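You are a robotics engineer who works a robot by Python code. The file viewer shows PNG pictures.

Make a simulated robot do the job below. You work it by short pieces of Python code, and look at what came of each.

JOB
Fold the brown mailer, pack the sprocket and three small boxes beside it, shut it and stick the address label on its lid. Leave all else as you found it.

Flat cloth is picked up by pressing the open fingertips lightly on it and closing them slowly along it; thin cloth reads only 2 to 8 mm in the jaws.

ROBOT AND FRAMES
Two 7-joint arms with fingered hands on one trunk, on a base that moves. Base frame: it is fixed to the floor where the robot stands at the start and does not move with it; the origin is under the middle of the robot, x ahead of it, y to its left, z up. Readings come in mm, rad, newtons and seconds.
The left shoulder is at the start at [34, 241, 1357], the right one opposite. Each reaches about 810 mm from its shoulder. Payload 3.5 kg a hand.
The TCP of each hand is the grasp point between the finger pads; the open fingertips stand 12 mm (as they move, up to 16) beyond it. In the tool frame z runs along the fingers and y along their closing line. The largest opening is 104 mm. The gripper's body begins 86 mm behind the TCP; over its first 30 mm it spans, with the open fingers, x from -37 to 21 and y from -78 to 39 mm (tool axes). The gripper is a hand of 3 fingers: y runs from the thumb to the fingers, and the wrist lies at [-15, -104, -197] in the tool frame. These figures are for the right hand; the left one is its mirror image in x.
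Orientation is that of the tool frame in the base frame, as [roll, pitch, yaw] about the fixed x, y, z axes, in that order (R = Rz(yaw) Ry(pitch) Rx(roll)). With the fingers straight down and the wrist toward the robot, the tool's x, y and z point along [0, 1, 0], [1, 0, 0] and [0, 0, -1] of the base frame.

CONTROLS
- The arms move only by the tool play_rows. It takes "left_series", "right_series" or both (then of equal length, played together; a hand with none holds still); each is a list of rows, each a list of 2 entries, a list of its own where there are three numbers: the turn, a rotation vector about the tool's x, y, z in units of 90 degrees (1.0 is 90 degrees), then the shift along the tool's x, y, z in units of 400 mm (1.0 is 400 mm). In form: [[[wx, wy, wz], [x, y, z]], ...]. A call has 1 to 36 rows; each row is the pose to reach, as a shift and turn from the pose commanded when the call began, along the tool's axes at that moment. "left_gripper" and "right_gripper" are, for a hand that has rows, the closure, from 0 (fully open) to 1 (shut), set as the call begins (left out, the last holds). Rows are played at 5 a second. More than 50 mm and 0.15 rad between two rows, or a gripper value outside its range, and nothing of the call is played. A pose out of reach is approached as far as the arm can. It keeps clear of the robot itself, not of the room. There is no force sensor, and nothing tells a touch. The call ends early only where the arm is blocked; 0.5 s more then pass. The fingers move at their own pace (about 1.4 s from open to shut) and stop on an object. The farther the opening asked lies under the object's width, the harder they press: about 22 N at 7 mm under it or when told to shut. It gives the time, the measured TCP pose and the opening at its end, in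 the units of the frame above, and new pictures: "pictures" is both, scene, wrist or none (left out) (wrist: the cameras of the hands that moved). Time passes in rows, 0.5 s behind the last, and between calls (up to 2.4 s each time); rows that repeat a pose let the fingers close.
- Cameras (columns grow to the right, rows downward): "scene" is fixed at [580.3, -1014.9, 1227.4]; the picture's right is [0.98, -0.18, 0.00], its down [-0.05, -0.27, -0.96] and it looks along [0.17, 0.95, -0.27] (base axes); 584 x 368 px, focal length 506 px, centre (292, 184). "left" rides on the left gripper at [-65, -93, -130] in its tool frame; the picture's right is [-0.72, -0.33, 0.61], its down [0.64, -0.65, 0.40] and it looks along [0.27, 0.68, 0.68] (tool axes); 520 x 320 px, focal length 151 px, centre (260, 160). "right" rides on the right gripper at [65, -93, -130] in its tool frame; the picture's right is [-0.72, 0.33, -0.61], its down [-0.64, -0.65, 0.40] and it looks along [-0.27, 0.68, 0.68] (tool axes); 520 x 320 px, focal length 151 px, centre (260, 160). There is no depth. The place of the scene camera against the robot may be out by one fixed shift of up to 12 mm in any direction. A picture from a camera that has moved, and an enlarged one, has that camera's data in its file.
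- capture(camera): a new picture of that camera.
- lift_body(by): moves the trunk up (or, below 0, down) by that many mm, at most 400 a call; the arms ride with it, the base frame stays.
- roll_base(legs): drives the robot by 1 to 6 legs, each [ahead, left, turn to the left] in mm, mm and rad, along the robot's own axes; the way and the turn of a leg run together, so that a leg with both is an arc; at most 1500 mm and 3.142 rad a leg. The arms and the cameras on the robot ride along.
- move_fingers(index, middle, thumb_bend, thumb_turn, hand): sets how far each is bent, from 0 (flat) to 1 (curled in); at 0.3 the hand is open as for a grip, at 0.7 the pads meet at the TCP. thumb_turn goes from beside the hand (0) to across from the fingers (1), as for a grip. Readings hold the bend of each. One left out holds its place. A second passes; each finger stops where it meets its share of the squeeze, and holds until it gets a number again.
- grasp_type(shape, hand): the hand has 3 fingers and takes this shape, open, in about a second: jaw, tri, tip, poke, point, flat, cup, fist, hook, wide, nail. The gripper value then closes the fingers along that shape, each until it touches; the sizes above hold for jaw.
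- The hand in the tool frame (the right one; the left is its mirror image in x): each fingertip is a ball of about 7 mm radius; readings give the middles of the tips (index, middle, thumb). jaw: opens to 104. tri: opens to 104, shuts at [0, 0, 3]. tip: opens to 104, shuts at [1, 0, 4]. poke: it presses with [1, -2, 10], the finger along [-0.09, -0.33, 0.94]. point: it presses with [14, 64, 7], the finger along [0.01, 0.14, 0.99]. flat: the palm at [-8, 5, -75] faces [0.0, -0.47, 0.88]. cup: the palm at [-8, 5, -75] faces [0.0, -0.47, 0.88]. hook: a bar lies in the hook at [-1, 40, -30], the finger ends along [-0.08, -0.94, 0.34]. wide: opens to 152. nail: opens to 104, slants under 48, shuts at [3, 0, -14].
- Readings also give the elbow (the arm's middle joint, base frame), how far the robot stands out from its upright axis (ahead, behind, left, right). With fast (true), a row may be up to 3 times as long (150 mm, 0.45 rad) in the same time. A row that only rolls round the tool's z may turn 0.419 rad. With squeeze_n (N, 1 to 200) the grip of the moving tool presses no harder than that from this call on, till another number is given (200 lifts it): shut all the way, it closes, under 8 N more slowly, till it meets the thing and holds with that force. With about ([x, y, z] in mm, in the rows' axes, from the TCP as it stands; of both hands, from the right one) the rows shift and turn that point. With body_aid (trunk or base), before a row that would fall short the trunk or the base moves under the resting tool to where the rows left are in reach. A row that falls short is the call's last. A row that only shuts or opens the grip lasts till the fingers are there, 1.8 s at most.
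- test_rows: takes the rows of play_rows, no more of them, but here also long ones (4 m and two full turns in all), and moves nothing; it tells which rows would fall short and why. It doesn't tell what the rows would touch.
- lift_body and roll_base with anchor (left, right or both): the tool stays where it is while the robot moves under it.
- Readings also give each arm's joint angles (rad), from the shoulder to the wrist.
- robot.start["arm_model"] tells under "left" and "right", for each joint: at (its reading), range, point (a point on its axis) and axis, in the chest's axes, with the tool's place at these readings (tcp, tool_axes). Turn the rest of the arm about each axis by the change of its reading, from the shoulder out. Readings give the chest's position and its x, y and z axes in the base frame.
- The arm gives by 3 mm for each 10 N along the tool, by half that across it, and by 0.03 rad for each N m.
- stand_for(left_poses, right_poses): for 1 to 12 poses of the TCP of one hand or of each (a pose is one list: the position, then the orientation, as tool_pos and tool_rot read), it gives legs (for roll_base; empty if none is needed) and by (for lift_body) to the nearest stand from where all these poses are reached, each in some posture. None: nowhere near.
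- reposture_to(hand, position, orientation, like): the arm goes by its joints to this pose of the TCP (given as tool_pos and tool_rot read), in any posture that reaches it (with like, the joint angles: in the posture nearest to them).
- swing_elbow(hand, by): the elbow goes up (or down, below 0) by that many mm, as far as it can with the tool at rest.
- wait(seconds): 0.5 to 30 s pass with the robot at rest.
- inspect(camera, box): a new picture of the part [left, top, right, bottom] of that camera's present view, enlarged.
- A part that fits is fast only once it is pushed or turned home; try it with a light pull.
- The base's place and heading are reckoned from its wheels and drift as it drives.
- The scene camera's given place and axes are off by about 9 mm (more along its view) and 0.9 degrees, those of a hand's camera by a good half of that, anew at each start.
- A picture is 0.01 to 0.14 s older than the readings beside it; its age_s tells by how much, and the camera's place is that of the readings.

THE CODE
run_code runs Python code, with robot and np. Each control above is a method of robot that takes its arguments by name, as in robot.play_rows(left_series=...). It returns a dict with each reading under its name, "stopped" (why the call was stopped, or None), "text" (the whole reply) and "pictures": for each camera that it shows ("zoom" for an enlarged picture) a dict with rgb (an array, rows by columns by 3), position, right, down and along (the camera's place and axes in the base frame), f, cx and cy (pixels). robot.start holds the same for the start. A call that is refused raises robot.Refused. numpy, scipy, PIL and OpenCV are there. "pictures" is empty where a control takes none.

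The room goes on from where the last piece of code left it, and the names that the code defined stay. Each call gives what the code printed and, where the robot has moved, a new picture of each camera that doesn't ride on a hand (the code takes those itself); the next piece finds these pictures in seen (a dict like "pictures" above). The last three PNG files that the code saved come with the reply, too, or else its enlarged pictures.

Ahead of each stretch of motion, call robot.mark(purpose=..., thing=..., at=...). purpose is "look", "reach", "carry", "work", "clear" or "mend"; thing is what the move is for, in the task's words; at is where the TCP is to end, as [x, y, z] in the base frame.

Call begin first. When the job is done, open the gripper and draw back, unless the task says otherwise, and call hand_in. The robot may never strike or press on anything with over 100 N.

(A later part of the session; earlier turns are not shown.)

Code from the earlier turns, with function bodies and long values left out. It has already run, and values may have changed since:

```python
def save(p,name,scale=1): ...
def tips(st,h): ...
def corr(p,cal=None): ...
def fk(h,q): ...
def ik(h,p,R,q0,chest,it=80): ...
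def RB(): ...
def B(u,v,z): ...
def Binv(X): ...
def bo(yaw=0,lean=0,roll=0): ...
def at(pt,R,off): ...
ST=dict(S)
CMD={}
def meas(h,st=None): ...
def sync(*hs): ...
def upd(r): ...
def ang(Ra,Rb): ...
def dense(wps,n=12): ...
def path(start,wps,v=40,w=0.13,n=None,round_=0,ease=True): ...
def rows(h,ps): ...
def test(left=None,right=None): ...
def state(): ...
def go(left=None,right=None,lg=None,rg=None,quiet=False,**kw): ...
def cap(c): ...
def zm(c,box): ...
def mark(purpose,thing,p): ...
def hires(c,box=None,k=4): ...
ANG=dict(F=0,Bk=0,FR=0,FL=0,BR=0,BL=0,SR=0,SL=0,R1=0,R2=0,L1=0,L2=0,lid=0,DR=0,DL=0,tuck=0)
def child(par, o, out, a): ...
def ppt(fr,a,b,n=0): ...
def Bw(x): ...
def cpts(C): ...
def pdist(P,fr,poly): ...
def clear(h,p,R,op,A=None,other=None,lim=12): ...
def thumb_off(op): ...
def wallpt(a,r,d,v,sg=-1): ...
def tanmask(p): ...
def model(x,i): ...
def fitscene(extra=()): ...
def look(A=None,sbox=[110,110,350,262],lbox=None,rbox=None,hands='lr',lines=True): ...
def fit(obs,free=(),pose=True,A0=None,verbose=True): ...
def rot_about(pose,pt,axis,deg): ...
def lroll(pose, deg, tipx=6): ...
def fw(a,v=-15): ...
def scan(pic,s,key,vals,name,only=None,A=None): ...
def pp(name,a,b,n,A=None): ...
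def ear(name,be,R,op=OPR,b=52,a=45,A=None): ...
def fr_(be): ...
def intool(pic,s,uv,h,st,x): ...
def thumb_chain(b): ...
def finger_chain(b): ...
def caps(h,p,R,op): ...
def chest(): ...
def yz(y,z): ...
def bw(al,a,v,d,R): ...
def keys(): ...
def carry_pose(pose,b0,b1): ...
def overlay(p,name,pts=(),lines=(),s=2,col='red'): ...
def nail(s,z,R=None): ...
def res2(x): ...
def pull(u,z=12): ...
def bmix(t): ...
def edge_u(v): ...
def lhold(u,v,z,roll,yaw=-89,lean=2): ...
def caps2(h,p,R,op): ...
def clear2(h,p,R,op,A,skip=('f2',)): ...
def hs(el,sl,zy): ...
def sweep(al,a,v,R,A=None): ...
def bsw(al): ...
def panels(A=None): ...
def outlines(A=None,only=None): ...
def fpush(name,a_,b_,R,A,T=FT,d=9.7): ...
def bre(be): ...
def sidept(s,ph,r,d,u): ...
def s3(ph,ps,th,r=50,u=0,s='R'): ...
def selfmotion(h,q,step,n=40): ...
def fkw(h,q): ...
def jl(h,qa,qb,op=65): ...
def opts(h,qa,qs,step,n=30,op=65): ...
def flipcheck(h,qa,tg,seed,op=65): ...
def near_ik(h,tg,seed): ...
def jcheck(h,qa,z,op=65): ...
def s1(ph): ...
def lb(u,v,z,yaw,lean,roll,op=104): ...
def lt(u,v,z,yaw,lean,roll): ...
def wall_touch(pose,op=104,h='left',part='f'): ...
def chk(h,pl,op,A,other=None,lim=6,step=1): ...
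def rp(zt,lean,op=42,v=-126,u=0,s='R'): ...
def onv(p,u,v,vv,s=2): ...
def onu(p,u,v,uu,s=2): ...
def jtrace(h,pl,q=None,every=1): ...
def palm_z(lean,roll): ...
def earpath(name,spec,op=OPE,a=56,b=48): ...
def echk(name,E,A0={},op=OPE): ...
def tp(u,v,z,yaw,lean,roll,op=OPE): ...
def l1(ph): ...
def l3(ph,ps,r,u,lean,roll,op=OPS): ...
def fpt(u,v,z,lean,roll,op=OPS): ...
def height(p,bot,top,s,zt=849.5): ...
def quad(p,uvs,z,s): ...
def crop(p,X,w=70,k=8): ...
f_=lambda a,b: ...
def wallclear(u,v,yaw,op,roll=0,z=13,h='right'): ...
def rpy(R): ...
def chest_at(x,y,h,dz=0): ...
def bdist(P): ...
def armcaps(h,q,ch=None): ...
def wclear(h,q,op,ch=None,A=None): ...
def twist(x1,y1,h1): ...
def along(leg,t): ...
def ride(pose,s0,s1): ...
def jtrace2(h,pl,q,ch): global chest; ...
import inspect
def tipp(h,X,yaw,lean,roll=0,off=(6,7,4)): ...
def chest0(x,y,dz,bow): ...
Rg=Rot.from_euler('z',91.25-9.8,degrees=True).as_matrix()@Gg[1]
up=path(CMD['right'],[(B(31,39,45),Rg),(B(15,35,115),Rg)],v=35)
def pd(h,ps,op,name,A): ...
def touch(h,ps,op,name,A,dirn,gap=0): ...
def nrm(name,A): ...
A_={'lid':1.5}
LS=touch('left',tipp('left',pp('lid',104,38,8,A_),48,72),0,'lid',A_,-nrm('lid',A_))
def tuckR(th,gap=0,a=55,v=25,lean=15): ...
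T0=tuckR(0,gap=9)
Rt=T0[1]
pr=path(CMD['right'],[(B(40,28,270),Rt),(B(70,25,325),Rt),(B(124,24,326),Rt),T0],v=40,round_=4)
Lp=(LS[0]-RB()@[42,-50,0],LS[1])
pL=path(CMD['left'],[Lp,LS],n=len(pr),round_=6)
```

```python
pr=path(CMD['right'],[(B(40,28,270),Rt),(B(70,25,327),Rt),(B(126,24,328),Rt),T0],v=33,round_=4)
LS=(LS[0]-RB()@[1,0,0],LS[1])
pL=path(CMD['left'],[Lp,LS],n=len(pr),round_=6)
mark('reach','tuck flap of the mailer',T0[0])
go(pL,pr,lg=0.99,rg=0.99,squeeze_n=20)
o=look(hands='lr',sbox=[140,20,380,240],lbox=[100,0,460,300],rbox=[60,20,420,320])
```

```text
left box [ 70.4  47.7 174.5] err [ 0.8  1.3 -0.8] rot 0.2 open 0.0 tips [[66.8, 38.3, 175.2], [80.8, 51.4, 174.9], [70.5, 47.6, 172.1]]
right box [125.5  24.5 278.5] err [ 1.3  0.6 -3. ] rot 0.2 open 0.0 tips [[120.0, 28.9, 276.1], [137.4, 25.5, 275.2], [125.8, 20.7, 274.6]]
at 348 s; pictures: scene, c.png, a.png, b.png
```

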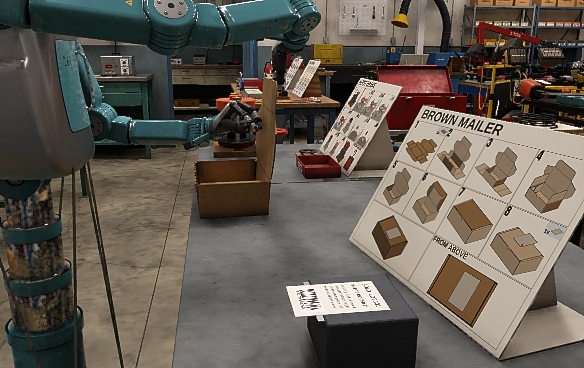

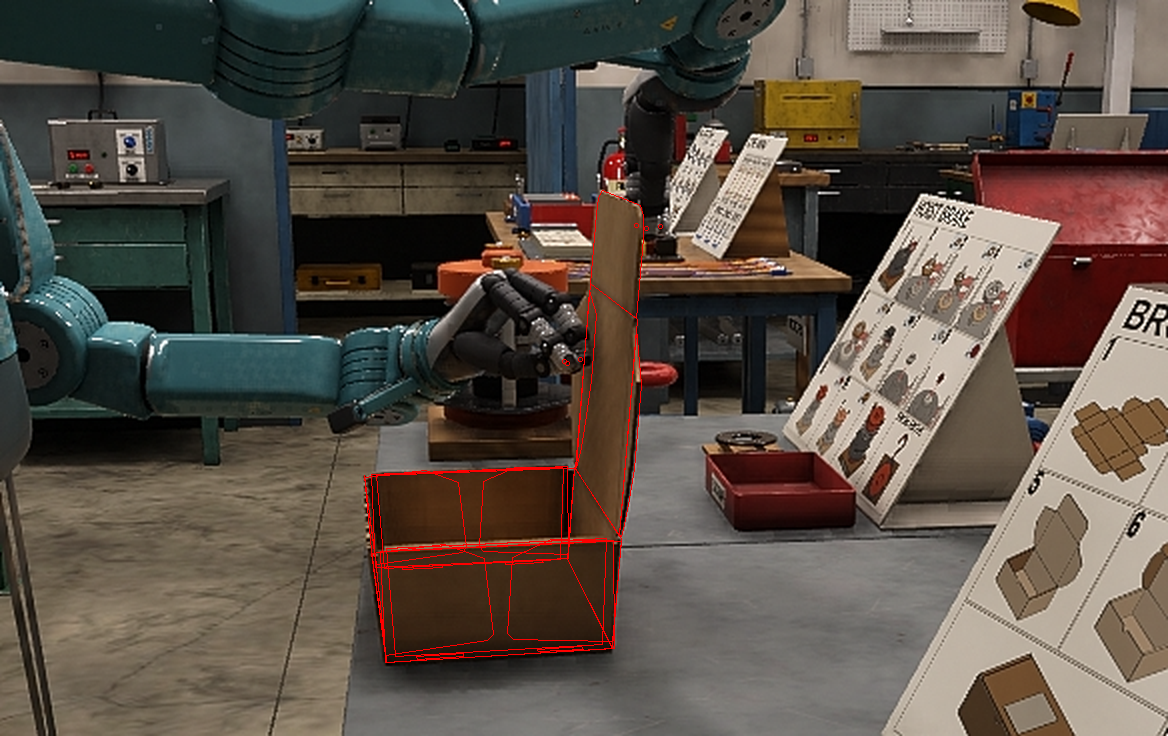

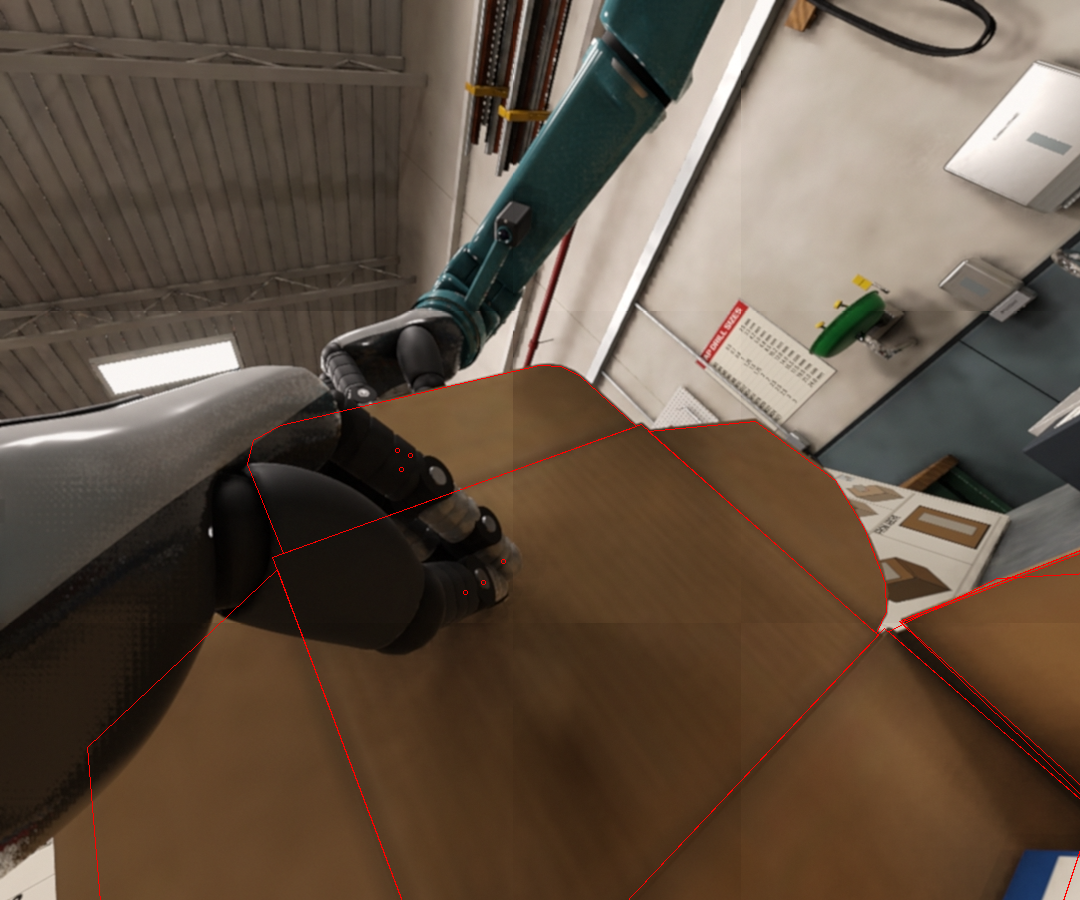

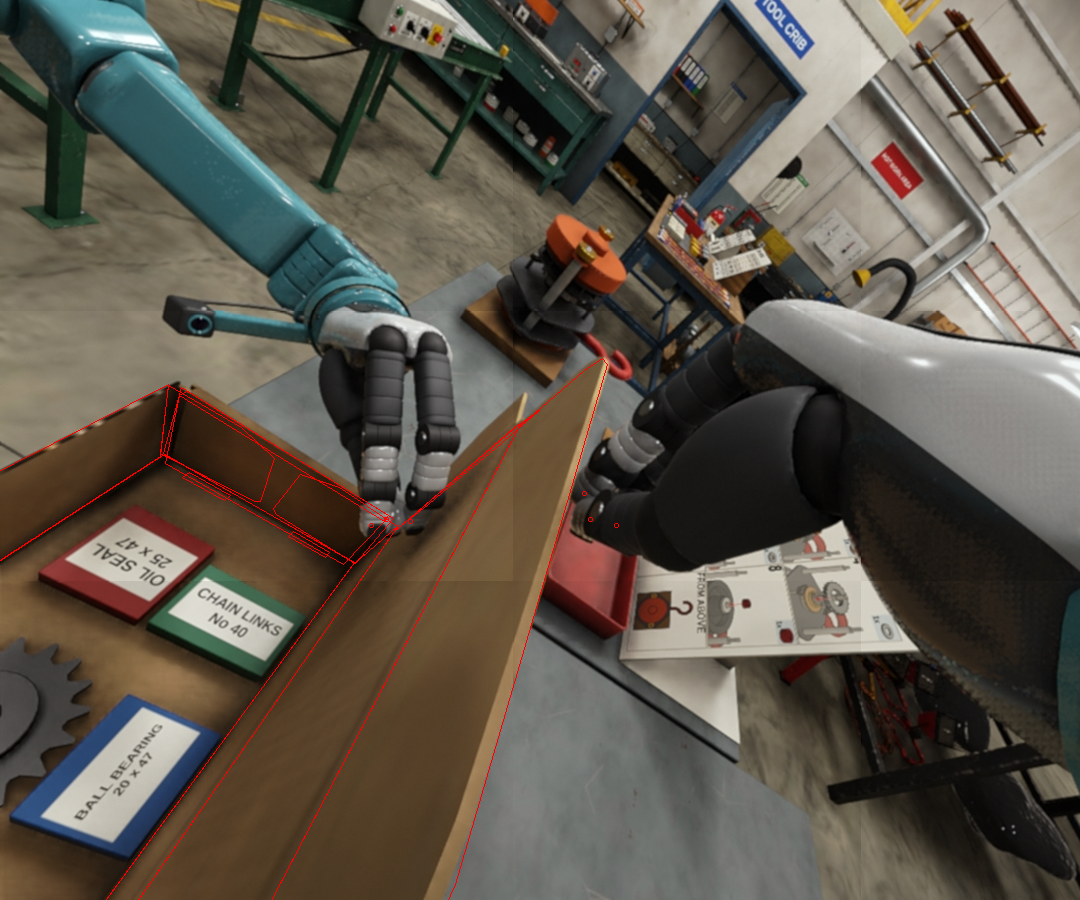

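```python
print(ST['left_fingertips'],ST['right_fingertips'])
def dustP(h,th,A,gap=0,b=52,hh=108,yaw=45,lean=55,n=-10):
    name,k,s=('DR',-1,1) if h=='right' else ('DL',1,-1);A={**A,name:th}
    return touch(h,at(pp(name,b,-k*hh,n,A),bo(s*yaw,lean,0),[3*s,2,4]),0,name,A,nrm(name,A),gap)
AD={'lid':1.5,'tuck':97}
for th in(-15,0,15,30,45,60,75,90,97):
    ps=dustP('left',th,AD);A={**AD,'DL':th};print(th,Binv(ps[0]).round(),pd('left',ps,0,'DL',A),clear('left',*ps,0,A,other=('right',*tuckR(97),0),lim=15))
ths=[0,8,17,27,37,47,56,64,72,79,86,92,97]
pr=[tuckR(t) for t in ths]
D0=dustP('left',-15,AD,gap=8);print(Binv(D0[0]))
Rl=D0[1]
w=[(B(30,100,162),LS[1]),(B(50,185,165),Rl),(B(85,212,178),Rl),(B(125,205,183),Rl),D0]
pL=[LS]*6+path(LS,w,v=28,round_=3)
for i,a in enumerate(pL):
    A={**A_,'tuck':ths[min(i,len(ths)-1)]};b=pr[min(i,len(pr)-1)]
    print(A['tuck'],Binv(a[0]).round(),Binv(b[0]).round(),clear('left',*a,0,A,other=('right',*b,0),lim=14))
test(pL,pr)
```

```text
[[-9.0, 2.1, 4.2], [10.1, 1.7, 3.9], [-0.1, -2.2, 0.9]] [[5.5, 3.4, 3.7], [-12.0, 0.6, 2.9], [-0.6, -4.7, 2.8]]
-15 [151. 150. 180.] (np.float64(-0.09698255073911177), 't1', array([ 79., -97.])) {'DL': ('t1', 0)}
0 [121. 164. 182.] (np.float64(0.03721486692149156), 't1', array([ 77., -92.])) {'DL': ('t1', 0)}
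15 [ 96. 168. 184.] (np.float64(0.024241267458615212), 't1', array([ 77., -91.])) {'DL': ('t1', 0)}
30 [ 77. 165. 185.] (np.float64(0.009635579586204202), 'f1', array([  48., -128.])) {'DL': ('f', 0)}
45 [ 64. 161. 186.] (np.float64(0.010311086781133127), 'f1', array([  49., -128.])) {'DL': ('f', 0)}
60 [ 53. 153. 186.] (np.float64(0.014043828179863382), 'f1', array([  50., -128.])) {'DL': ('f', 0)}
75 [ 44. 142. 187.] (np.float64(0.020263518882092768), 'f1', array([  52., -128.])) {'DL': ('f', 0)}
90 [ 37. 129. 187.] (np.float64(0.029994527953324024), 'f1', array([  53., -128.])) {'DL': ('f', 0), 'tuck': ('f', 9)}
97 [ 36. 122. 187.] (np.float64(0.035972199435633456), 'f1', array([  54., -128.])) {'DL': ('f', 0), 'tuck': ('f', 3)}
[151.  149.5 180.4]
0 [ 70.  46. 175.] [115.  24. 282.] {'lid': ('f', 1)}
8 [ 70.  46. 175.] [105.  24. 284.] {'lid': ('f', 1)}
17 [ 70.  46. 175.] [ 95.  24. 285.] {'lid': ('f', 1)}
27 [ 70.  46. 175.] [ 85.  24. 285.] {'lid': ('f', 1), 'tuck': ('f', 13)}
37 [ 70.  46. 175.] [ 75.  24. 282.] {'lid': ('f', 1), 'tuck': ('f', 11)}
47 [ 70.  46. 175.] [ 65.  24. 278.] {'lid': ('f', 1), 'tuck': ('f', 9)}
56 [ 62.  57. 173.] [ 57.  24. 272.] {'lid': ('f', 9), 'tuck': ('f', 14)}
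64 [ 46.  79. 167.] [ 52.  24. 267.] {}
72 [ 30. 101. 162.] [ 47.  24. 261.] {}
79 [ 37. 128. 163.] [ 43.  24. 255.] {}
86 [ 43. 155. 164.] [ 40.  24. 249.] {}
92 [ 49. 181. 165.] [ 38.  24. 243.] {}
97 [ 68. 199. 172.] [ 37.  24. 238.] {}
97 [ 90. 211. 179.] [ 37.  24. 238.] {}
97 [117. 206. 182.] [ 37.  24. 238.] {}
97 [134. 187. 182.] [ 37.  24. 238.] {}
97 [145. 162. 181.] [ 37.  24. 238.] {'DL': ('t1', 5)}
97 [151. 150. 180.] [ 37.  24. 238.] {'DL': ('t1', 0)}
every row is in reach
left fingertips at the last pose, as now bent (base frame): [[796.0, 351.0, 1032.0], [809.0, 366.0, 1031.0], [799.0, 361.0, 1030.0]]
right fingertips at the last pose, as now bent (base frame): [[682.0, 236.0, 1087.0], [699.0, 233.0, 1087.0], [689.0, 227.0, 1087.0]]
at 348 s; pictures: scene
```

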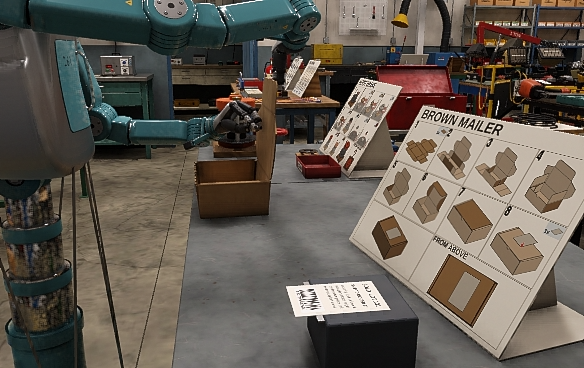

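```python
_fc,_tc=finger_chain,thumb_chain
def finger_chain(b):
    if b<=.7: return _fc(b)
    t=(b-.7)/.0385;return _fc(.7)*(1-t)+t*np.array([(28,-81),(39,-29),(18,-5),(2.2,3.8)])
def thumb_chain(b):
    if b<=.7: return _tc(b)
    t=(b-.7)/.0385;return _tc(.7)*(1-t)+t*np.array([(-38,-95),(-38,-50),(-22,-10),(-3.5,2)])
SH=-10
def dustP(h,th,A,gap=0,hh=106,yaw=45,lean=70):
    name,k,s=('DR',-1,1) if h=='right' else ('DL',1,-1);A={**A,name:th};R=bo(s*yaw,lean,0)
    lat=R[:,0]*s;fw=np.cross(lat,[0,0,1.])*s
    if th<=35:
        X=pp(name,70,-k*hh,-1.5,A)+fw*np.interp(th,[-15,35],[14,17]);d=lat
    else:
        X=pp(name,np.interp(th,[35,60,90],[54,52,50]),-k*hh,-10,A);d=nrm(name,A)
    return touch(h,at(X,R,[0,0,4]),SH,name,A,d,gap)
for th in(-15,0,15,30,35,36,45,60,75,90,97):
    ps=dustP('left',th,AD);A={**AD,'DL':th};print(th,Binv(ps[0]).round(),pd('left',ps,SH,'DL',A),clear('left',*ps,SH,A,other=('right',*tuckR(97),0),lim=15))
D0=dustP('left',-15,AD,gap=8);Rl=D0[1];print(Binv(D0[0]))
w=[(B(30,100,162),LS[1]),(B(50,185,165),Rl),(B(85,208,174),Rl),(B(125,198,179),Rl),D0]
pL=[LS]*6+path(LS,w,v=28,round_=3)
for i,a in enumerate(pL):
    A={**A_,'tuck':ths[min(i,len(ths)-1)]};b=pr[min(i,len(pr)-1)]
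    print(A['tuck'],Binv(a[0]).round(),clear('left',*a,SH,A,other=('right',*b,0),lim=14))
test(pL,pr)
```

```text
-15 [123. 173. 182.] (np.float64(0.02941491974175392), 't1', array([ 80., -89.])) {'DL': ('t1', 0)}
0 [106. 176. 183.] (np.float64(0.03654971383865657), 't1', array([ 80., -89.])) {'DL': ('t1', 0)}
15 [ 90. 174. 184.] (np.float64(0.012938988739751522), 'f1', array([  61., -125.])) {'DL': ('f', 0)}
30 [ 76. 169. 185.] (np.float64(0.013414395245550992), 'f1', array([  59., -125.])) {'DL': ('f', 0)}
35 [ 72. 167. 185.] (np.float64(0.009238304727425373), 'f1', array([  58., -125.])) {'DL': ('f', 0)}
36 [ 72. 165. 184.] (np.float64(0.04531086408589502), 'f1', array([  56., -124.])) {'DL': ('f', 0)}
45 [ 64. 161. 184.] (np.float64(0.042433062547432954), 'f1', array([  56., -124.])) {'DL': ('f', 0)}
60 [ 52. 152. 185.] (np.float64(0.047213311519236356), 'f1', array([  57., -124.])) {'DL': ('f', 0)}
75 [ 43. 139. 186.] (np.float64(0.004663812109406251), 'f1', array([  58., -124.])) {'DL': ('f', 0)}
90 [ 38. 125. 186.] (np.float64(0.007391824388710333), 'f1', array([  58., -124.])) {'DL': ('f', 0), 'tuck': ('f', 14)}
97 [ 36. 118. 186.] (np.float64(0.03556364360856801), 'f2', array([  54., -106.])) {'DL': ('f', 0), 'tuck': ('f', 9)}
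[131.  181.  181.7]
0 [ 70.  46. 175.] {'lid': ('f', 2)}
8 [ 70.  46. 175.] {'lid': ('f', 2)}
17 [ 70.  46. 175.] {'lid': ('f', 2)}
27 [ 70.  46. 175.] {'lid': ('f', 2), 'tuck': ('f', 14)}
37 [ 70.  46. 175.] {'lid': ('f', 2), 'tuck': ('f', 13)}
47 [ 70.  46. 175.] {'lid': ('f', 2), 'tuck': ('f', 11)}
56 [ 62.  57. 173.] {'lid': ('f', 9)}
64 [ 47.  77. 168.] {}
72 [ 32.  97. 163.] {}
79 [ 35. 122. 163.] {}
86 [ 41. 147. 164.] {}
92 [ 47. 172. 165.] {}
97 [ 60. 192. 168.] {}
97 [ 81. 205. 173.] {}
97 [105. 203. 177.] {}
97 [127. 193. 180.] {'DL': ('f', 9)}
97 [131. 181. 182.] {'DL': ('f', 8)}
every row is in reach
left fingertips at the last pose, as now bent (base frame): [[776.0, 382.0, 1034.0], [788.0, 397.0, 1033.0], [779.0, 392.0, 1031.0]]
right fingertips at the last pose, as now bent (base frame): [[682.0, 236.0, 1087.0], [699.0, 233.0, 1087.0], [689.0, 227.0, 1087.0]]
at 348 s; pictures: scene
```

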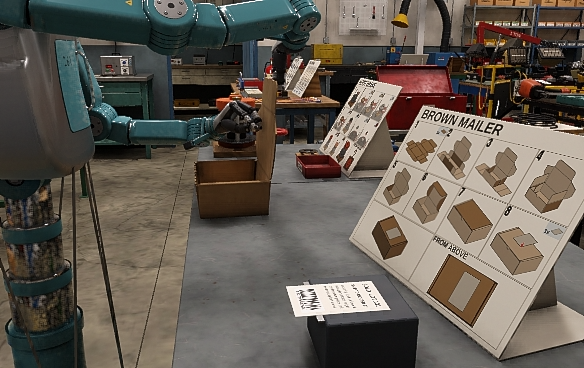

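```python
def dustP(h,th,A,gap=0,hh=106,yaw=None,lean=70):
    name,k,s=('DR',-1,1) if h=='right' else ('DL',1,-1);A={**A,name:th}
    R=bo(s*(yaw or np.interp(th,[0,90],[68,56])),lean,0)
    X=pp(name,np.interp(th,[0,90],[56,49]),-k*hh,-25,A)
    return touch(h,at(X,R,[0,0,4]),SH,name,A,nrm(name,A),gap)
for th in(-15,0,15,30,45,60,75,90,97):
    ps=dustP('left',th,AD);A={**AD,'DL':th};print(th,Binv(ps[0]).round(),pd('left',ps,SH,'DL',A),clear('left',*ps,SH,A,other=('right',*tuckR(97),0),lim=15))
D0=dustP('left',-15,AD,gap=7);Rl=D0[1];print(Binv(D0[0]))
w=[(B(30,100,162),LS[1]),(B(50,185,165),Rl),(B(85,208,174),Rl),(B(132,198,179),Rl),D0]
pL=[LS]*6+path(LS,w,v=28,round_=3)
for i,a in enumerate(pL):
    A={**A_,'tuck':ths[min(i,len(ths)-1)]};b=pr[min(i,len(pr)-1)]
    print(A['tuck'],Binv(a[0]).round(),clear('left',*a,SH,A,other=('right',*b,0),lim=14))
test(pL,pr)
J=jtrace('left',pL+[dustP('left',t,AD) for t in (0,30,60,97)]);print(J[::3].round(2),J[-1].round(2))
```

```text
-15 [129. 158. 180.] (np.float64(0.036782741518869955), 't1', array([ 77., -88.])) {'DL': ('t1', 0)}
0 [109. 166. 182.] (np.float64(0.011219159563372827), 'f1', array([  56., -124.])) {'DL': ('f', 0)}
15 [ 94. 169. 183.] (np.float64(0.008195453418169407), 'f1', array([  56., -124.])) {'DL': ('f', 0)}
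30 [ 79. 167. 183.] (np.float64(0.008146416646027888), 'f1', array([  57., -124.])) {'DL': ('f', 0)}
45 [ 64. 161. 184.] (np.float64(0.009043787846191975), 'f1', array([  58., -124.])) {'DL': ('f', 0)}
60 [ 53. 151. 185.] (np.float64(0.009756607376944615), 'f1', array([  58., -124.])) {'DL': ('f', 0)}
75 [ 44. 138. 186.] (np.float64(0.009896850520348721), 'f1', array([  58., -124.])) {'DL': ('f', 0)}
90 [ 39. 124. 186.] (np.float64(0.0008753307473847727), 'f2', array([  54., -106.])) {'DL': ('f', 0), 'tuck': ('f', 15)}
97 [ 38. 118. 186.] (np.float64(0.0014751541580233507), 'f2', array([  54., -106.])) {'DL': ('f', 0), 'tuck': ('f', 9)}
[137.1 155.5 179.9]
0 [ 70.  46. 175.] {'lid': ('f', 2)}
8 [ 70.  46. 175.] {'lid': ('f', 2)}
17 [ 70.  46. 175.] {'lid': ('f', 2)}
27 [ 70.  46. 175.] {'lid': ('f', 2), 'tuck': ('f', 14)}
37 [ 70.  46. 175.] {'lid': ('f', 2), 'tuck': ('f', 13)}
47 [ 70.  46. 175.] {'lid': ('f', 2), 'tuck': ('f', 11)}
56 [ 62.  57. 173.] {'lid': ('f', 9)}
64 [ 47.  77. 168.] {}
72 [ 31.  98. 162.] {}
79 [ 35. 123. 163.] {}
86 [ 41. 149. 164.] {}
92 [ 47. 174. 165.] {}
97 [ 63. 193. 168.] {}
97 [ 84. 207. 174.] {}
97 [109. 203. 177.] {}
97 [132. 194. 179.] {'DL': ('f', 14)}
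97 [136. 168. 180.] {'DL': ('f', 11)}
97 [137. 156. 180.] {'DL': ('t1', 7)}
left hand would fall short: row 15, 16, 17, 18 (row 15: the arm is stretched; short by 3.0 mm and 0.0 rad; the last pose is in reach with the trunk moved by -100.0 mm; with body_aid the robot looks for a place from which the rows are in reach)
left fingertips at the last pose, as now bent (base frame): [[779.0, 359.0, 1032.0], [796.0, 367.0, 1032.0], [785.0, 366.0, 1030.0]]
right fingertips at the last pose, as now bent (base frame): [[682.0, 236.0, 1087.0], [699.0, 233.0, 1087.0], [689.0, 227.0, 1087.0]]
[[ 0.2  0.1 -0.2  1.4  2.2 -0.7 -2. ]
 [ 0.2  0.1 -0.2  1.4  2.2 -0.7 -2. ]
 [ 0.2  0.1 -0.2  1.4  2.2 -0.7 -2. ]
 [ 0.2  0.3 -0.1  1.4  2.3 -0.9 -1.9]
 [ 0.6  0.4 -0.2  0.9  2.4 -1.4 -1.9]
 [ 0.9  0.4 -0.3  0.2  2.4 -1.6 -2. ]
 [ 0.8  0.3 -0.3  0.6  2.4 -1.4 -1.9]
 [ 0.2  0.4 -0.2  1.5  2.4 -0.8 -1.9]] [ 0.2  0.4 -0.2  1.5  2.4 -0.8 -1.9]
at 348 s; pictures: scene
```

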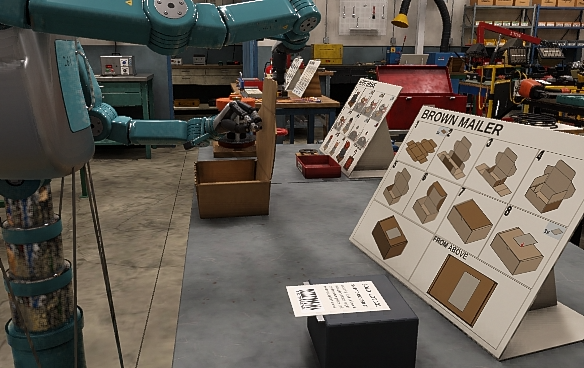

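```python
def dustP(h,th,A,gap=0,hh=106,yaw=55,lean=70):
    name,k,s=('DR',-1,1) if h=='right' else ('DL',1,-1);A={**A,name:th}
    R=bo(s*yaw,lean,0)
    X=pp(name,np.interp(th,[-15,15,90],[61,55,49]),-k*hh,-25,A)
    return touch(h,at(X,R,[0,0,4]),SH,name,A,nrm(name,A),gap)
for th in(-15,0,15,30,45,60,75,90,97):
    ps=dustP('left',th,AD);A={**AD,'DL':th};print(th,Binv(ps[0]).round(),pd('left',ps,SH,'DL',A),clear('left',*ps,SH,A,other=('right',*tuckR(97),0),lim=15))
D0=dustP('left',-15,AD,gap=6);Rl=D0[1];print(Binv(D0[0]))
w=[(B(30,100,162),LS[1]),(B(50,185,165),Rl),(B(85,206,174),Rl),(B(130,194,179),Rl),D0]
pL=[LS]*6+path(LS,w,v=28,round_=3)
for i,a in enumerate(pL):
    A={**A_,'tuck':ths[min(i,len(ths)-1)]};b=pr[min(i,len(pr)-1)]
    print(A['tuck'],Binv(a[0]).round(),clear('left',*a,SH,A,other=('right',*b,0),lim=14))
test(pL,pr)
J=jtrace('left',pL+[dustP('left',t,AD) for t in (0,30,60,97)]);print(J[::3].round(2),J[-1].round(2))
```

```text
-15 [132. 161. 180.] (np.float64(0.021642542212589433), 't1', array([ 78., -87.])) {'DL': ('t1', 0)}
0 [112. 168. 181.] (np.float64(0.03287365017246735), 't1', array([ 74., -88.])) {'DL': ('t1', 0)}
15 [ 93. 168. 183.] (np.float64(0.008958904360898856), 'f1', array([  55., -124.])) {'DL': ('f', 0)}
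30 [ 78. 167. 183.] (np.float64(0.007573408566363682), 'f1', array([  56., -124.])) {'DL': ('f', 0)}
45 [ 64. 161. 184.] (np.float64(0.007983343400955079), 'f1', array([  57., -124.])) {'DL': ('f', 0)}
60 [ 52. 151. 185.] (np.float64(0.009040950209394438), 'f1', array([  57., -124.])) {'DL': ('f', 0)}
75 [ 44. 138. 186.] (np.float64(0.00957220960474281), 'f1', array([  58., -124.])) {'DL': ('f', 0)}
90 [ 39. 124. 186.] (np.float64(0.0007946280568740249), 'f2', array([  54., -106.])) {'DL': ('f', 0), 'tuck': ('f', 15)}
97 [ 38. 118. 186.] (np.float64(0.001386847157488269), 'f2', array([  54., -106.])) {'DL': ('f', 0), 'tuck': ('f', 9)}
[141.6 158.9 179.6]
0 [ 70.  46. 175.] {'lid': ('f', 2)}
8 [ 70.  46. 175.] {'lid': ('f', 2)}
17 [ 70.  46. 175.] {'lid': ('f', 2)}
27 [ 70.  46. 175.] {'lid': ('f', 2), 'tuck': ('f', 14)}
37 [ 70.  46. 175.] {'lid': ('f', 2), 'tuck': ('f', 13)}
47 [ 70.  46. 175.] {'lid': ('f', 2), 'tuck': ('f', 11)}
56 [ 61.  57. 173.] {'lid': ('f', 10)}
64 [ 45.  80. 167.] {}
72 [ 31. 102. 162.] {}
79 [ 37. 129. 163.] {}
86 [ 43. 157. 164.] {}
92 [ 50. 184. 165.] {}
97 [ 73. 199. 171.] {}
97 [ 98. 203. 175.] {}
97 [125. 195. 178.] {'DL': ('f', 10)}
97 [137. 172. 179.] {'DL': ('t1', 10)}
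97 [142. 159. 180.] {'DL': ('t1', 6)}
every row is in reach
left fingertips at the last pose, as now bent (base frame): [[785.0, 361.0, 1032.0], [800.0, 373.0, 1031.0], [790.0, 370.0, 1029.0]]
right fingertips at the last pose, as now bent (base frame): [[682.0, 236.0, 1087.0], [699.0, 233.0, 1087.0], [689.0, 227.0, 1087.0]]
[[ 0.2  0.1 -0.2  1.4  2.2 -0.7 -2. ]
 [ 0.2  0.1 -0.2  1.4  2.2 -0.7 -2. ]
 [ 0.2  0.1 -0.2  1.4  2.2 -0.8 -2. ]
 [ 0.1  0.3 -0.1  1.4  2.3 -0.9 -1.9]
 [ 0.4  0.4 -0.1  1.1  2.4 -1.1 -1.9]
 [ 0.6  0.3 -0.1  0.8  2.3 -1.2 -1.9]
 [ 0.4  0.3 -0.1  1.2  2.3 -1.  -1.8]] [ 0.2  0.3 -0.2  1.5  2.3 -0.9 -1.8]
at 348 s; pictures: scene
```

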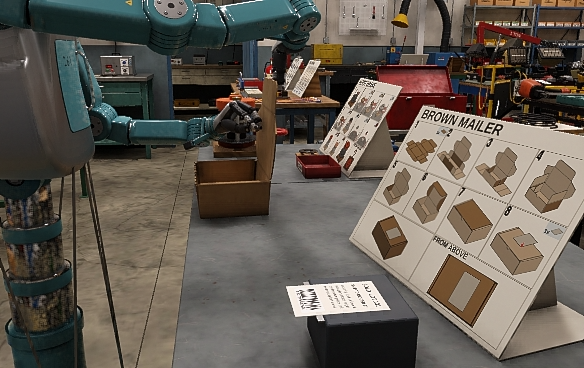

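```python
ths=[0,8,17,27,37,47,56,64,72,79,85,91,95]
pr=[tuckR(t) for t in ths]
mark('work','fold the tuck flap of the mailer',pr[-1][0])
go(pL,pr)
A1={**A_,'tuck':95}
o=look(A1,hands='lr',sbox=[140,20,380,240],lbox=[100,0,460,300],rbox=[60,20,420,320])
```

```text
left box [144.1 161.  178.2] err [ 2.5  2.2 -1.4] rot 0.2 open 0.0 tips [[139.4, 152.0, 178.8], [154.8, 163.3, 178.5], [143.5, 160.8, 176.6]]
right box [ 38.2  25.3 238.5] err [ 0.5  1.4 -1.5] rot 0.2 open 0.0 tips [[31.5, 29.0, 235.2], [47.7, 27.1, 236.0], [39.6, 23.4, 236.4]]
at 352 s; pictures: scene, c.png, a.png, b.png
```

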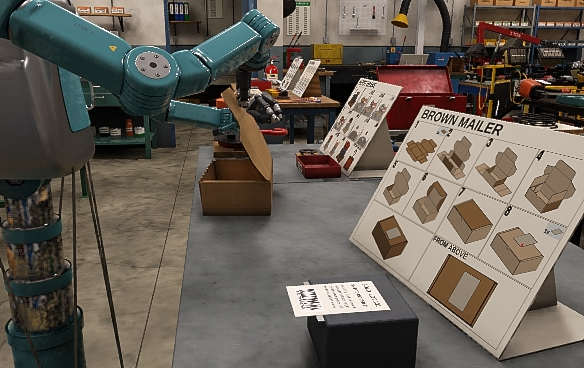

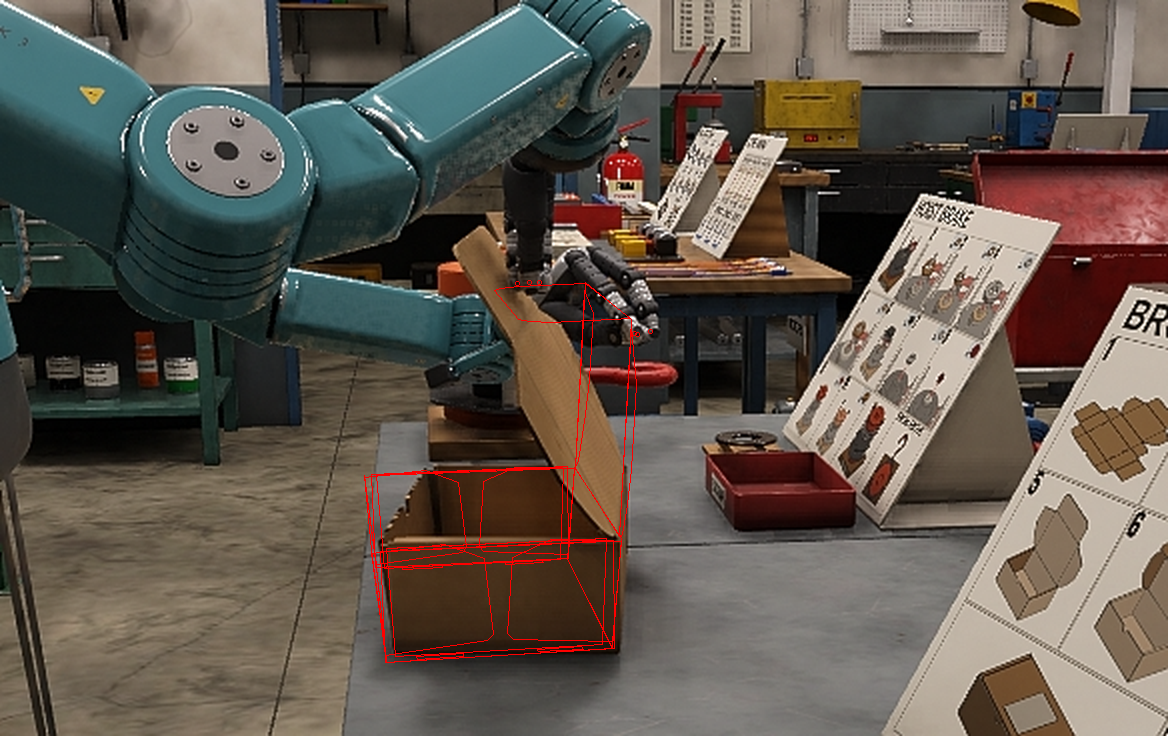

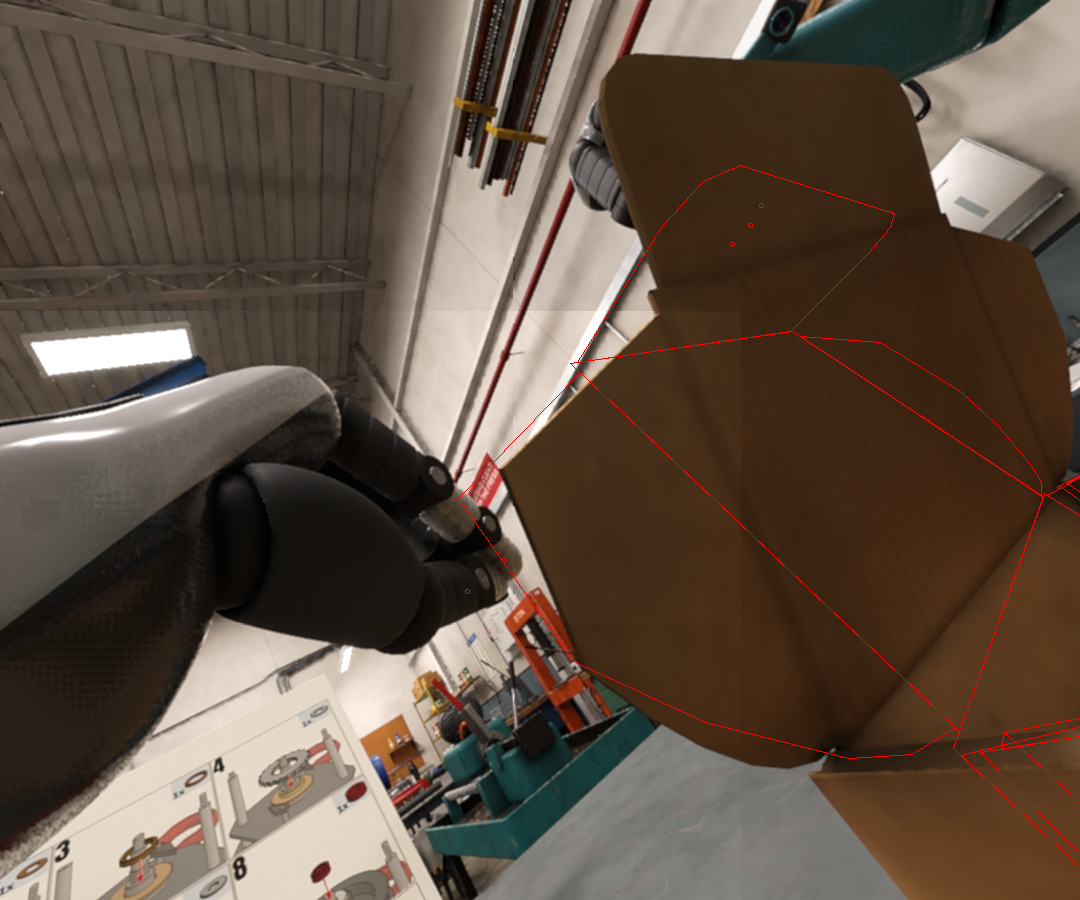

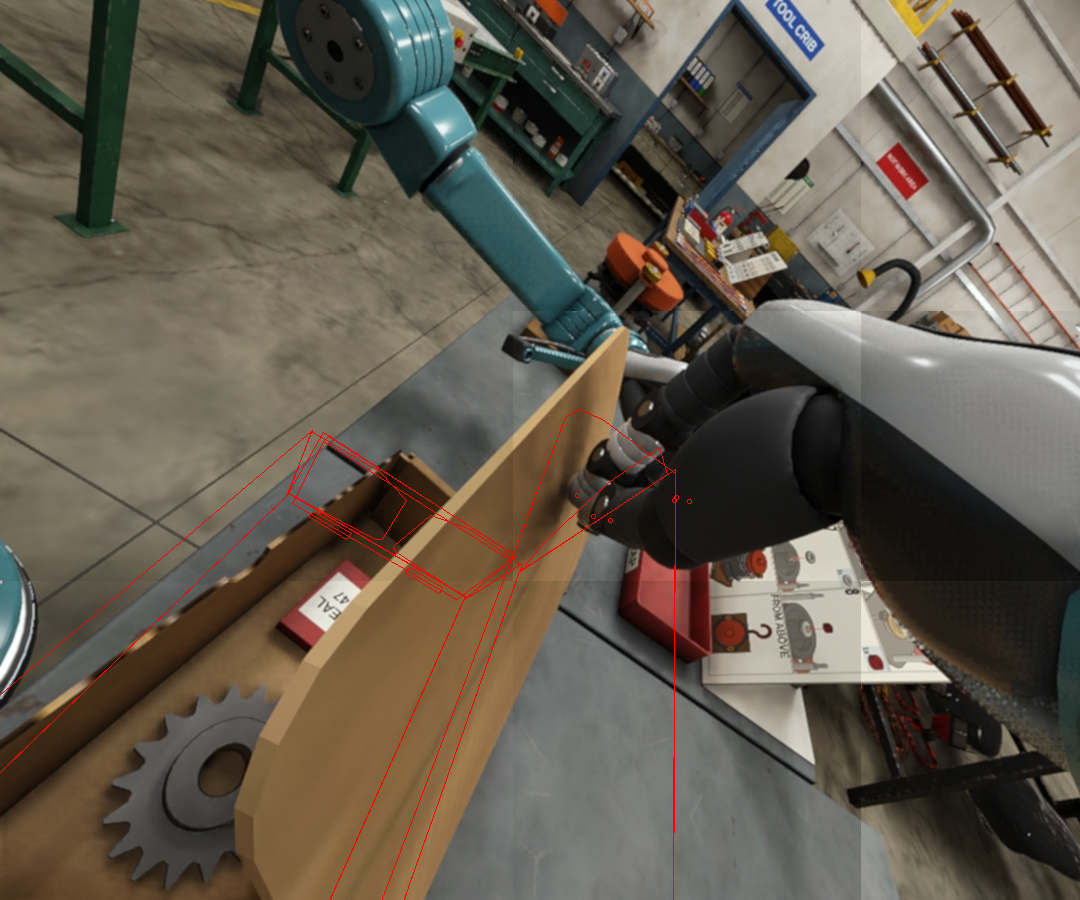

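```python
S1=hires('scene',[185,70,295,225],6);save(S1,'c.png',1)
L1=hires('left',[220,0,520,320],4);save(L1,'a.png',1)
R1_=hires('right',[0,60,300,320],4);save(R1_,'b.png',1)
```

```text
at 352 s; pictures: c.png, a.png, b.png
```

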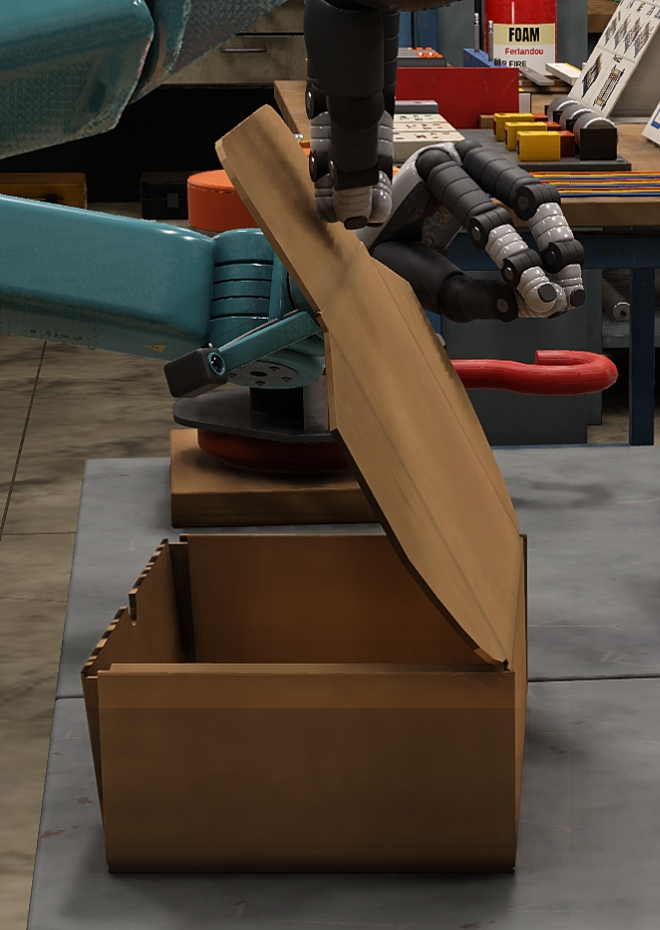

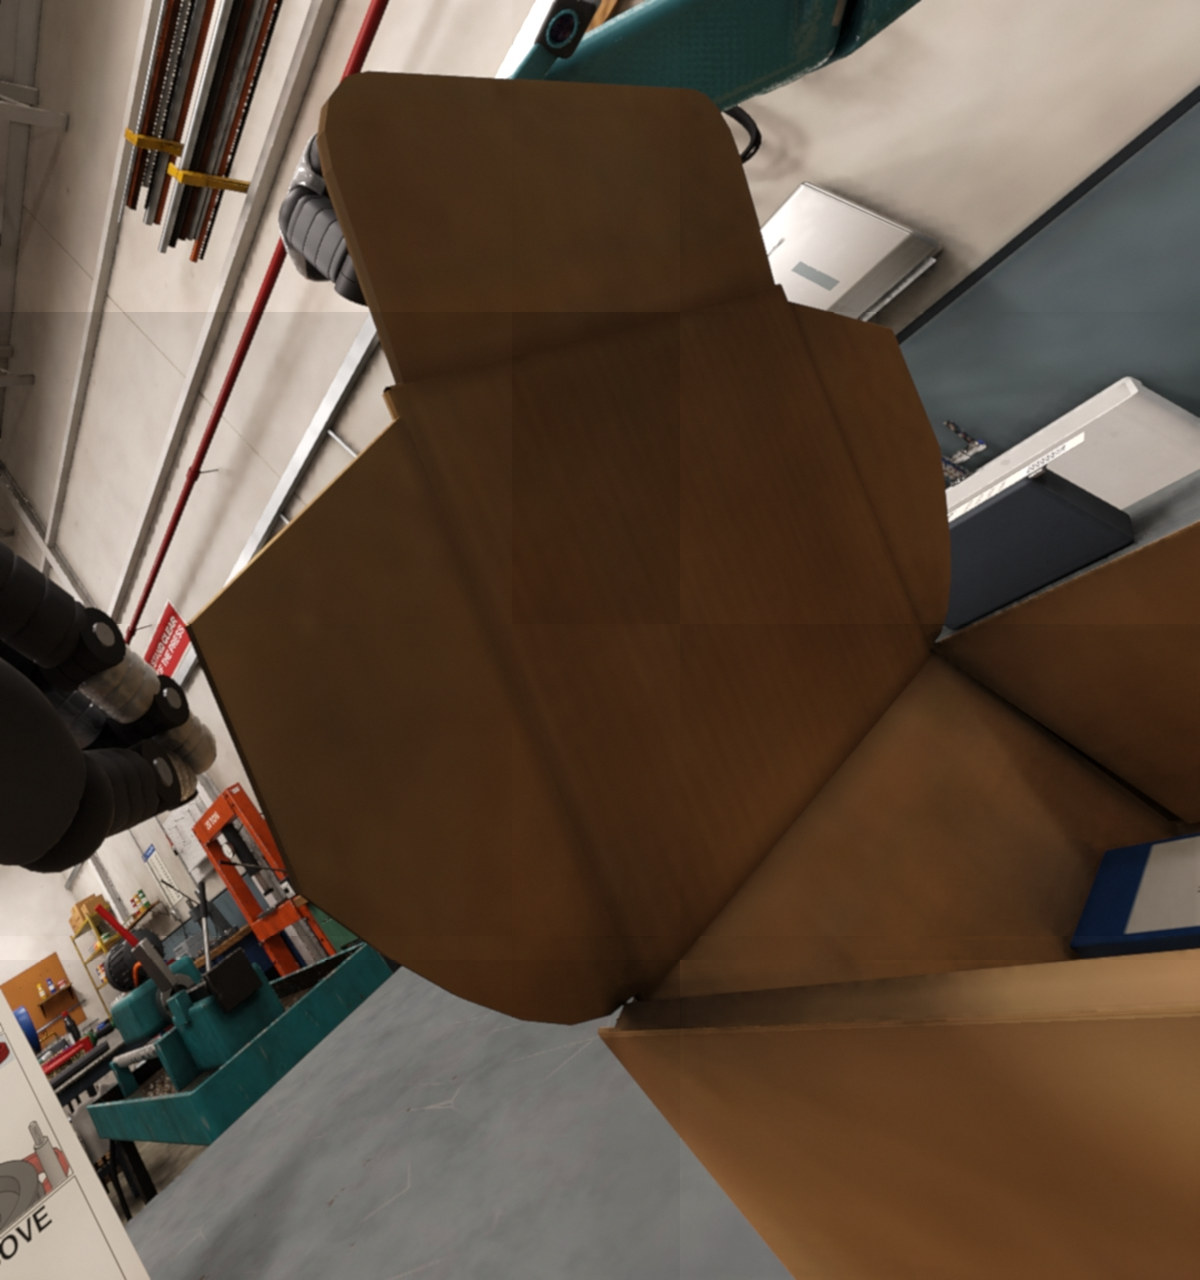

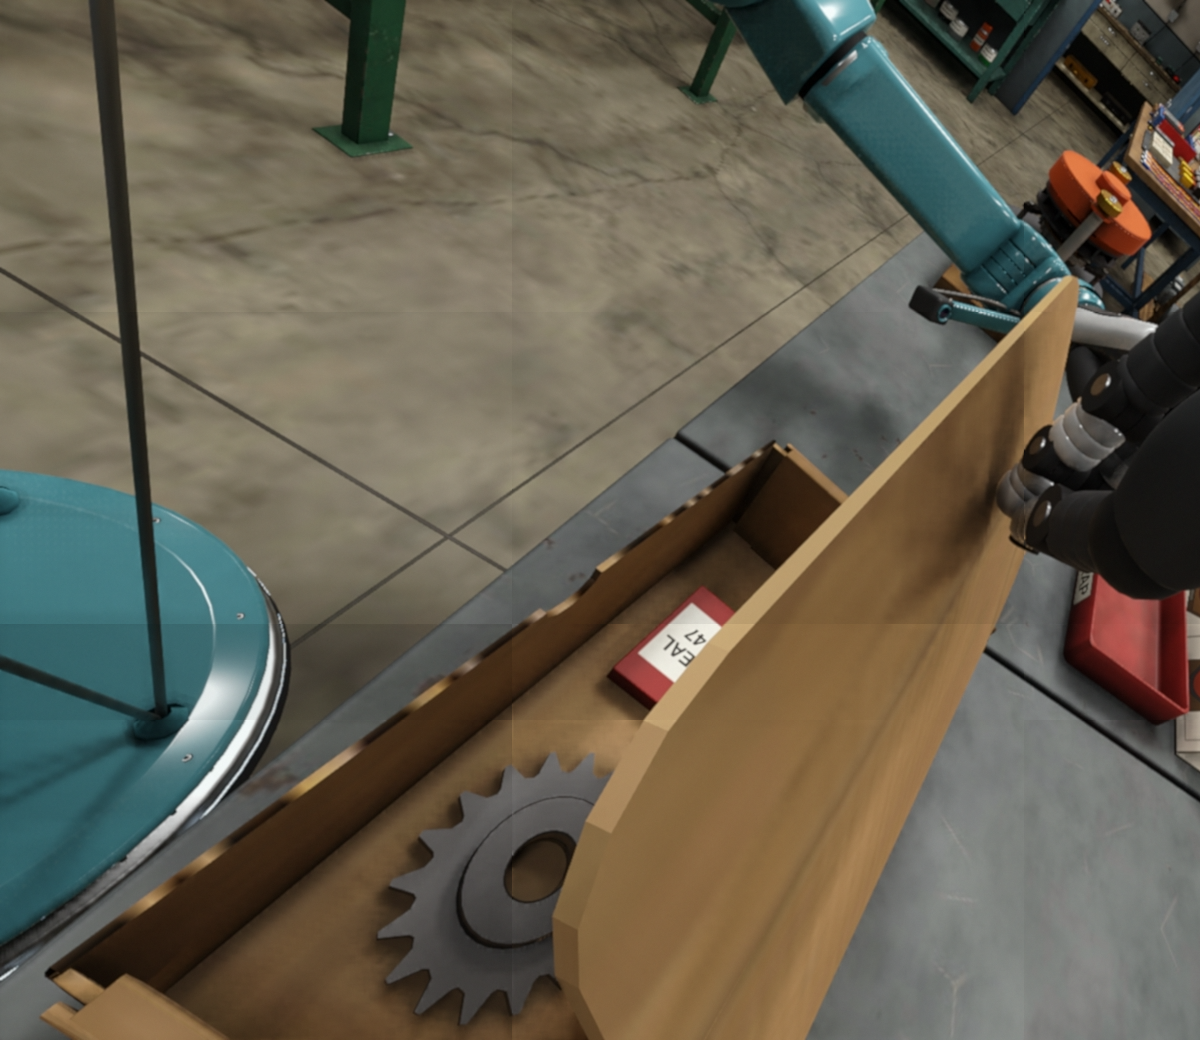

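```python
obs=[(S1,1,'SR',-2,-78,-3,(108,871)),(S1,1,'SR',-2,78,-3,(515,871)),(S1,1,'SR',77,-78,-3,(98,675)),(S1,1,'SR',77,78,-3,(513,672)),
(S1,1,'F',77.5,-114,-1.5,(165,540)),(S1,1,'F',77.5,114,-1.5,(84,672)),(S1,1,'DR',70,117,-1.5,(332,430)),(S1,1,'lid',149,-107,-1.5,(320,313)),(S1,1,'SL',77,-78,-3,(525,535)),
(L1,1,'lid',149,107,0,(393,388)),(L1,1,'lid',149,-107,0,(780,285)),(L1,1,'DL',70,-117,0,(190,625)),(L1,1,'DL',70,-62,0,(300,893)),(L1,1,'DR',70,117,0,(893,328)),(L1,1,'tuck',73,83,0,(362,72)),(L1,1,'tuck',73,-83,0,(697,90)),
(L1,1,'lid',0,107,0,(634,999)),(L1,1,'lid',0,-107,0,(935,643)),(R1_,1,'F',77.5,-114,-1.5,(775,441)),(R1_,1,'F',77.5,114,-1.5,(50,972)),(R1_,1,'tuck',73,-83,-1.5,(657,724))]
A2=fit(obs,free=['F','Bk','lid','DR','DL','tuck'],A0={'lid':25})
ANG.update(A2);state()
print(pd('right',meas('right'),SH,'tuck',None))
overlay(corr(S1),'c.png',[],outlines(),s=1);overlay(corr(L1),'a.png',[],outlines(),s=1)
```

```text
box [678.5 215.4 852.5] -9.89 {'F': 86.0, 'Bk': 93.5, 'lid': 23.4, 'DR': 3.6, 'DL': -2.2, 'tuck': 4.9} res [-0.6  0.6 -0.4  0.9 -0.1 -0.7 -0.   0.9  1.8 -1.4  0.3 -1.3 -0.4  0.4 -1.1  0.5  1.7  0.4 -1.6  0.4 -0.7 -1.  -1.1  0.5 -0.   1.9 -0.2  0.1 -2.1
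 -0.7 -2.4 -2.6  1.8 -2.7 -1.7  4.6 -1.5  2.6 -2.5  1.5  0.9 -6.3]
left box [ 85.3 172.  178.2] err [ 2.5  2.2 -1.4] rot 0.2 open 0.0 tips [[82.5, 162.2, 178.8], [95.4, 176.3, 178.5], [84.7, 171.7, 176.6]]
right box [  7.6  18.4 238.5] err [ 0.5  1.4 -1.5] rot 0.2 open 0.0 tips [[0.3, 20.7, 235.2], [16.6, 22.0, 236.0], [9.3, 16.8, 236.4]]
(np.float64(-0.09921050639440043), 'f2', array([24., 21.]))
at 352 s; pictures: c.png, a.png
```

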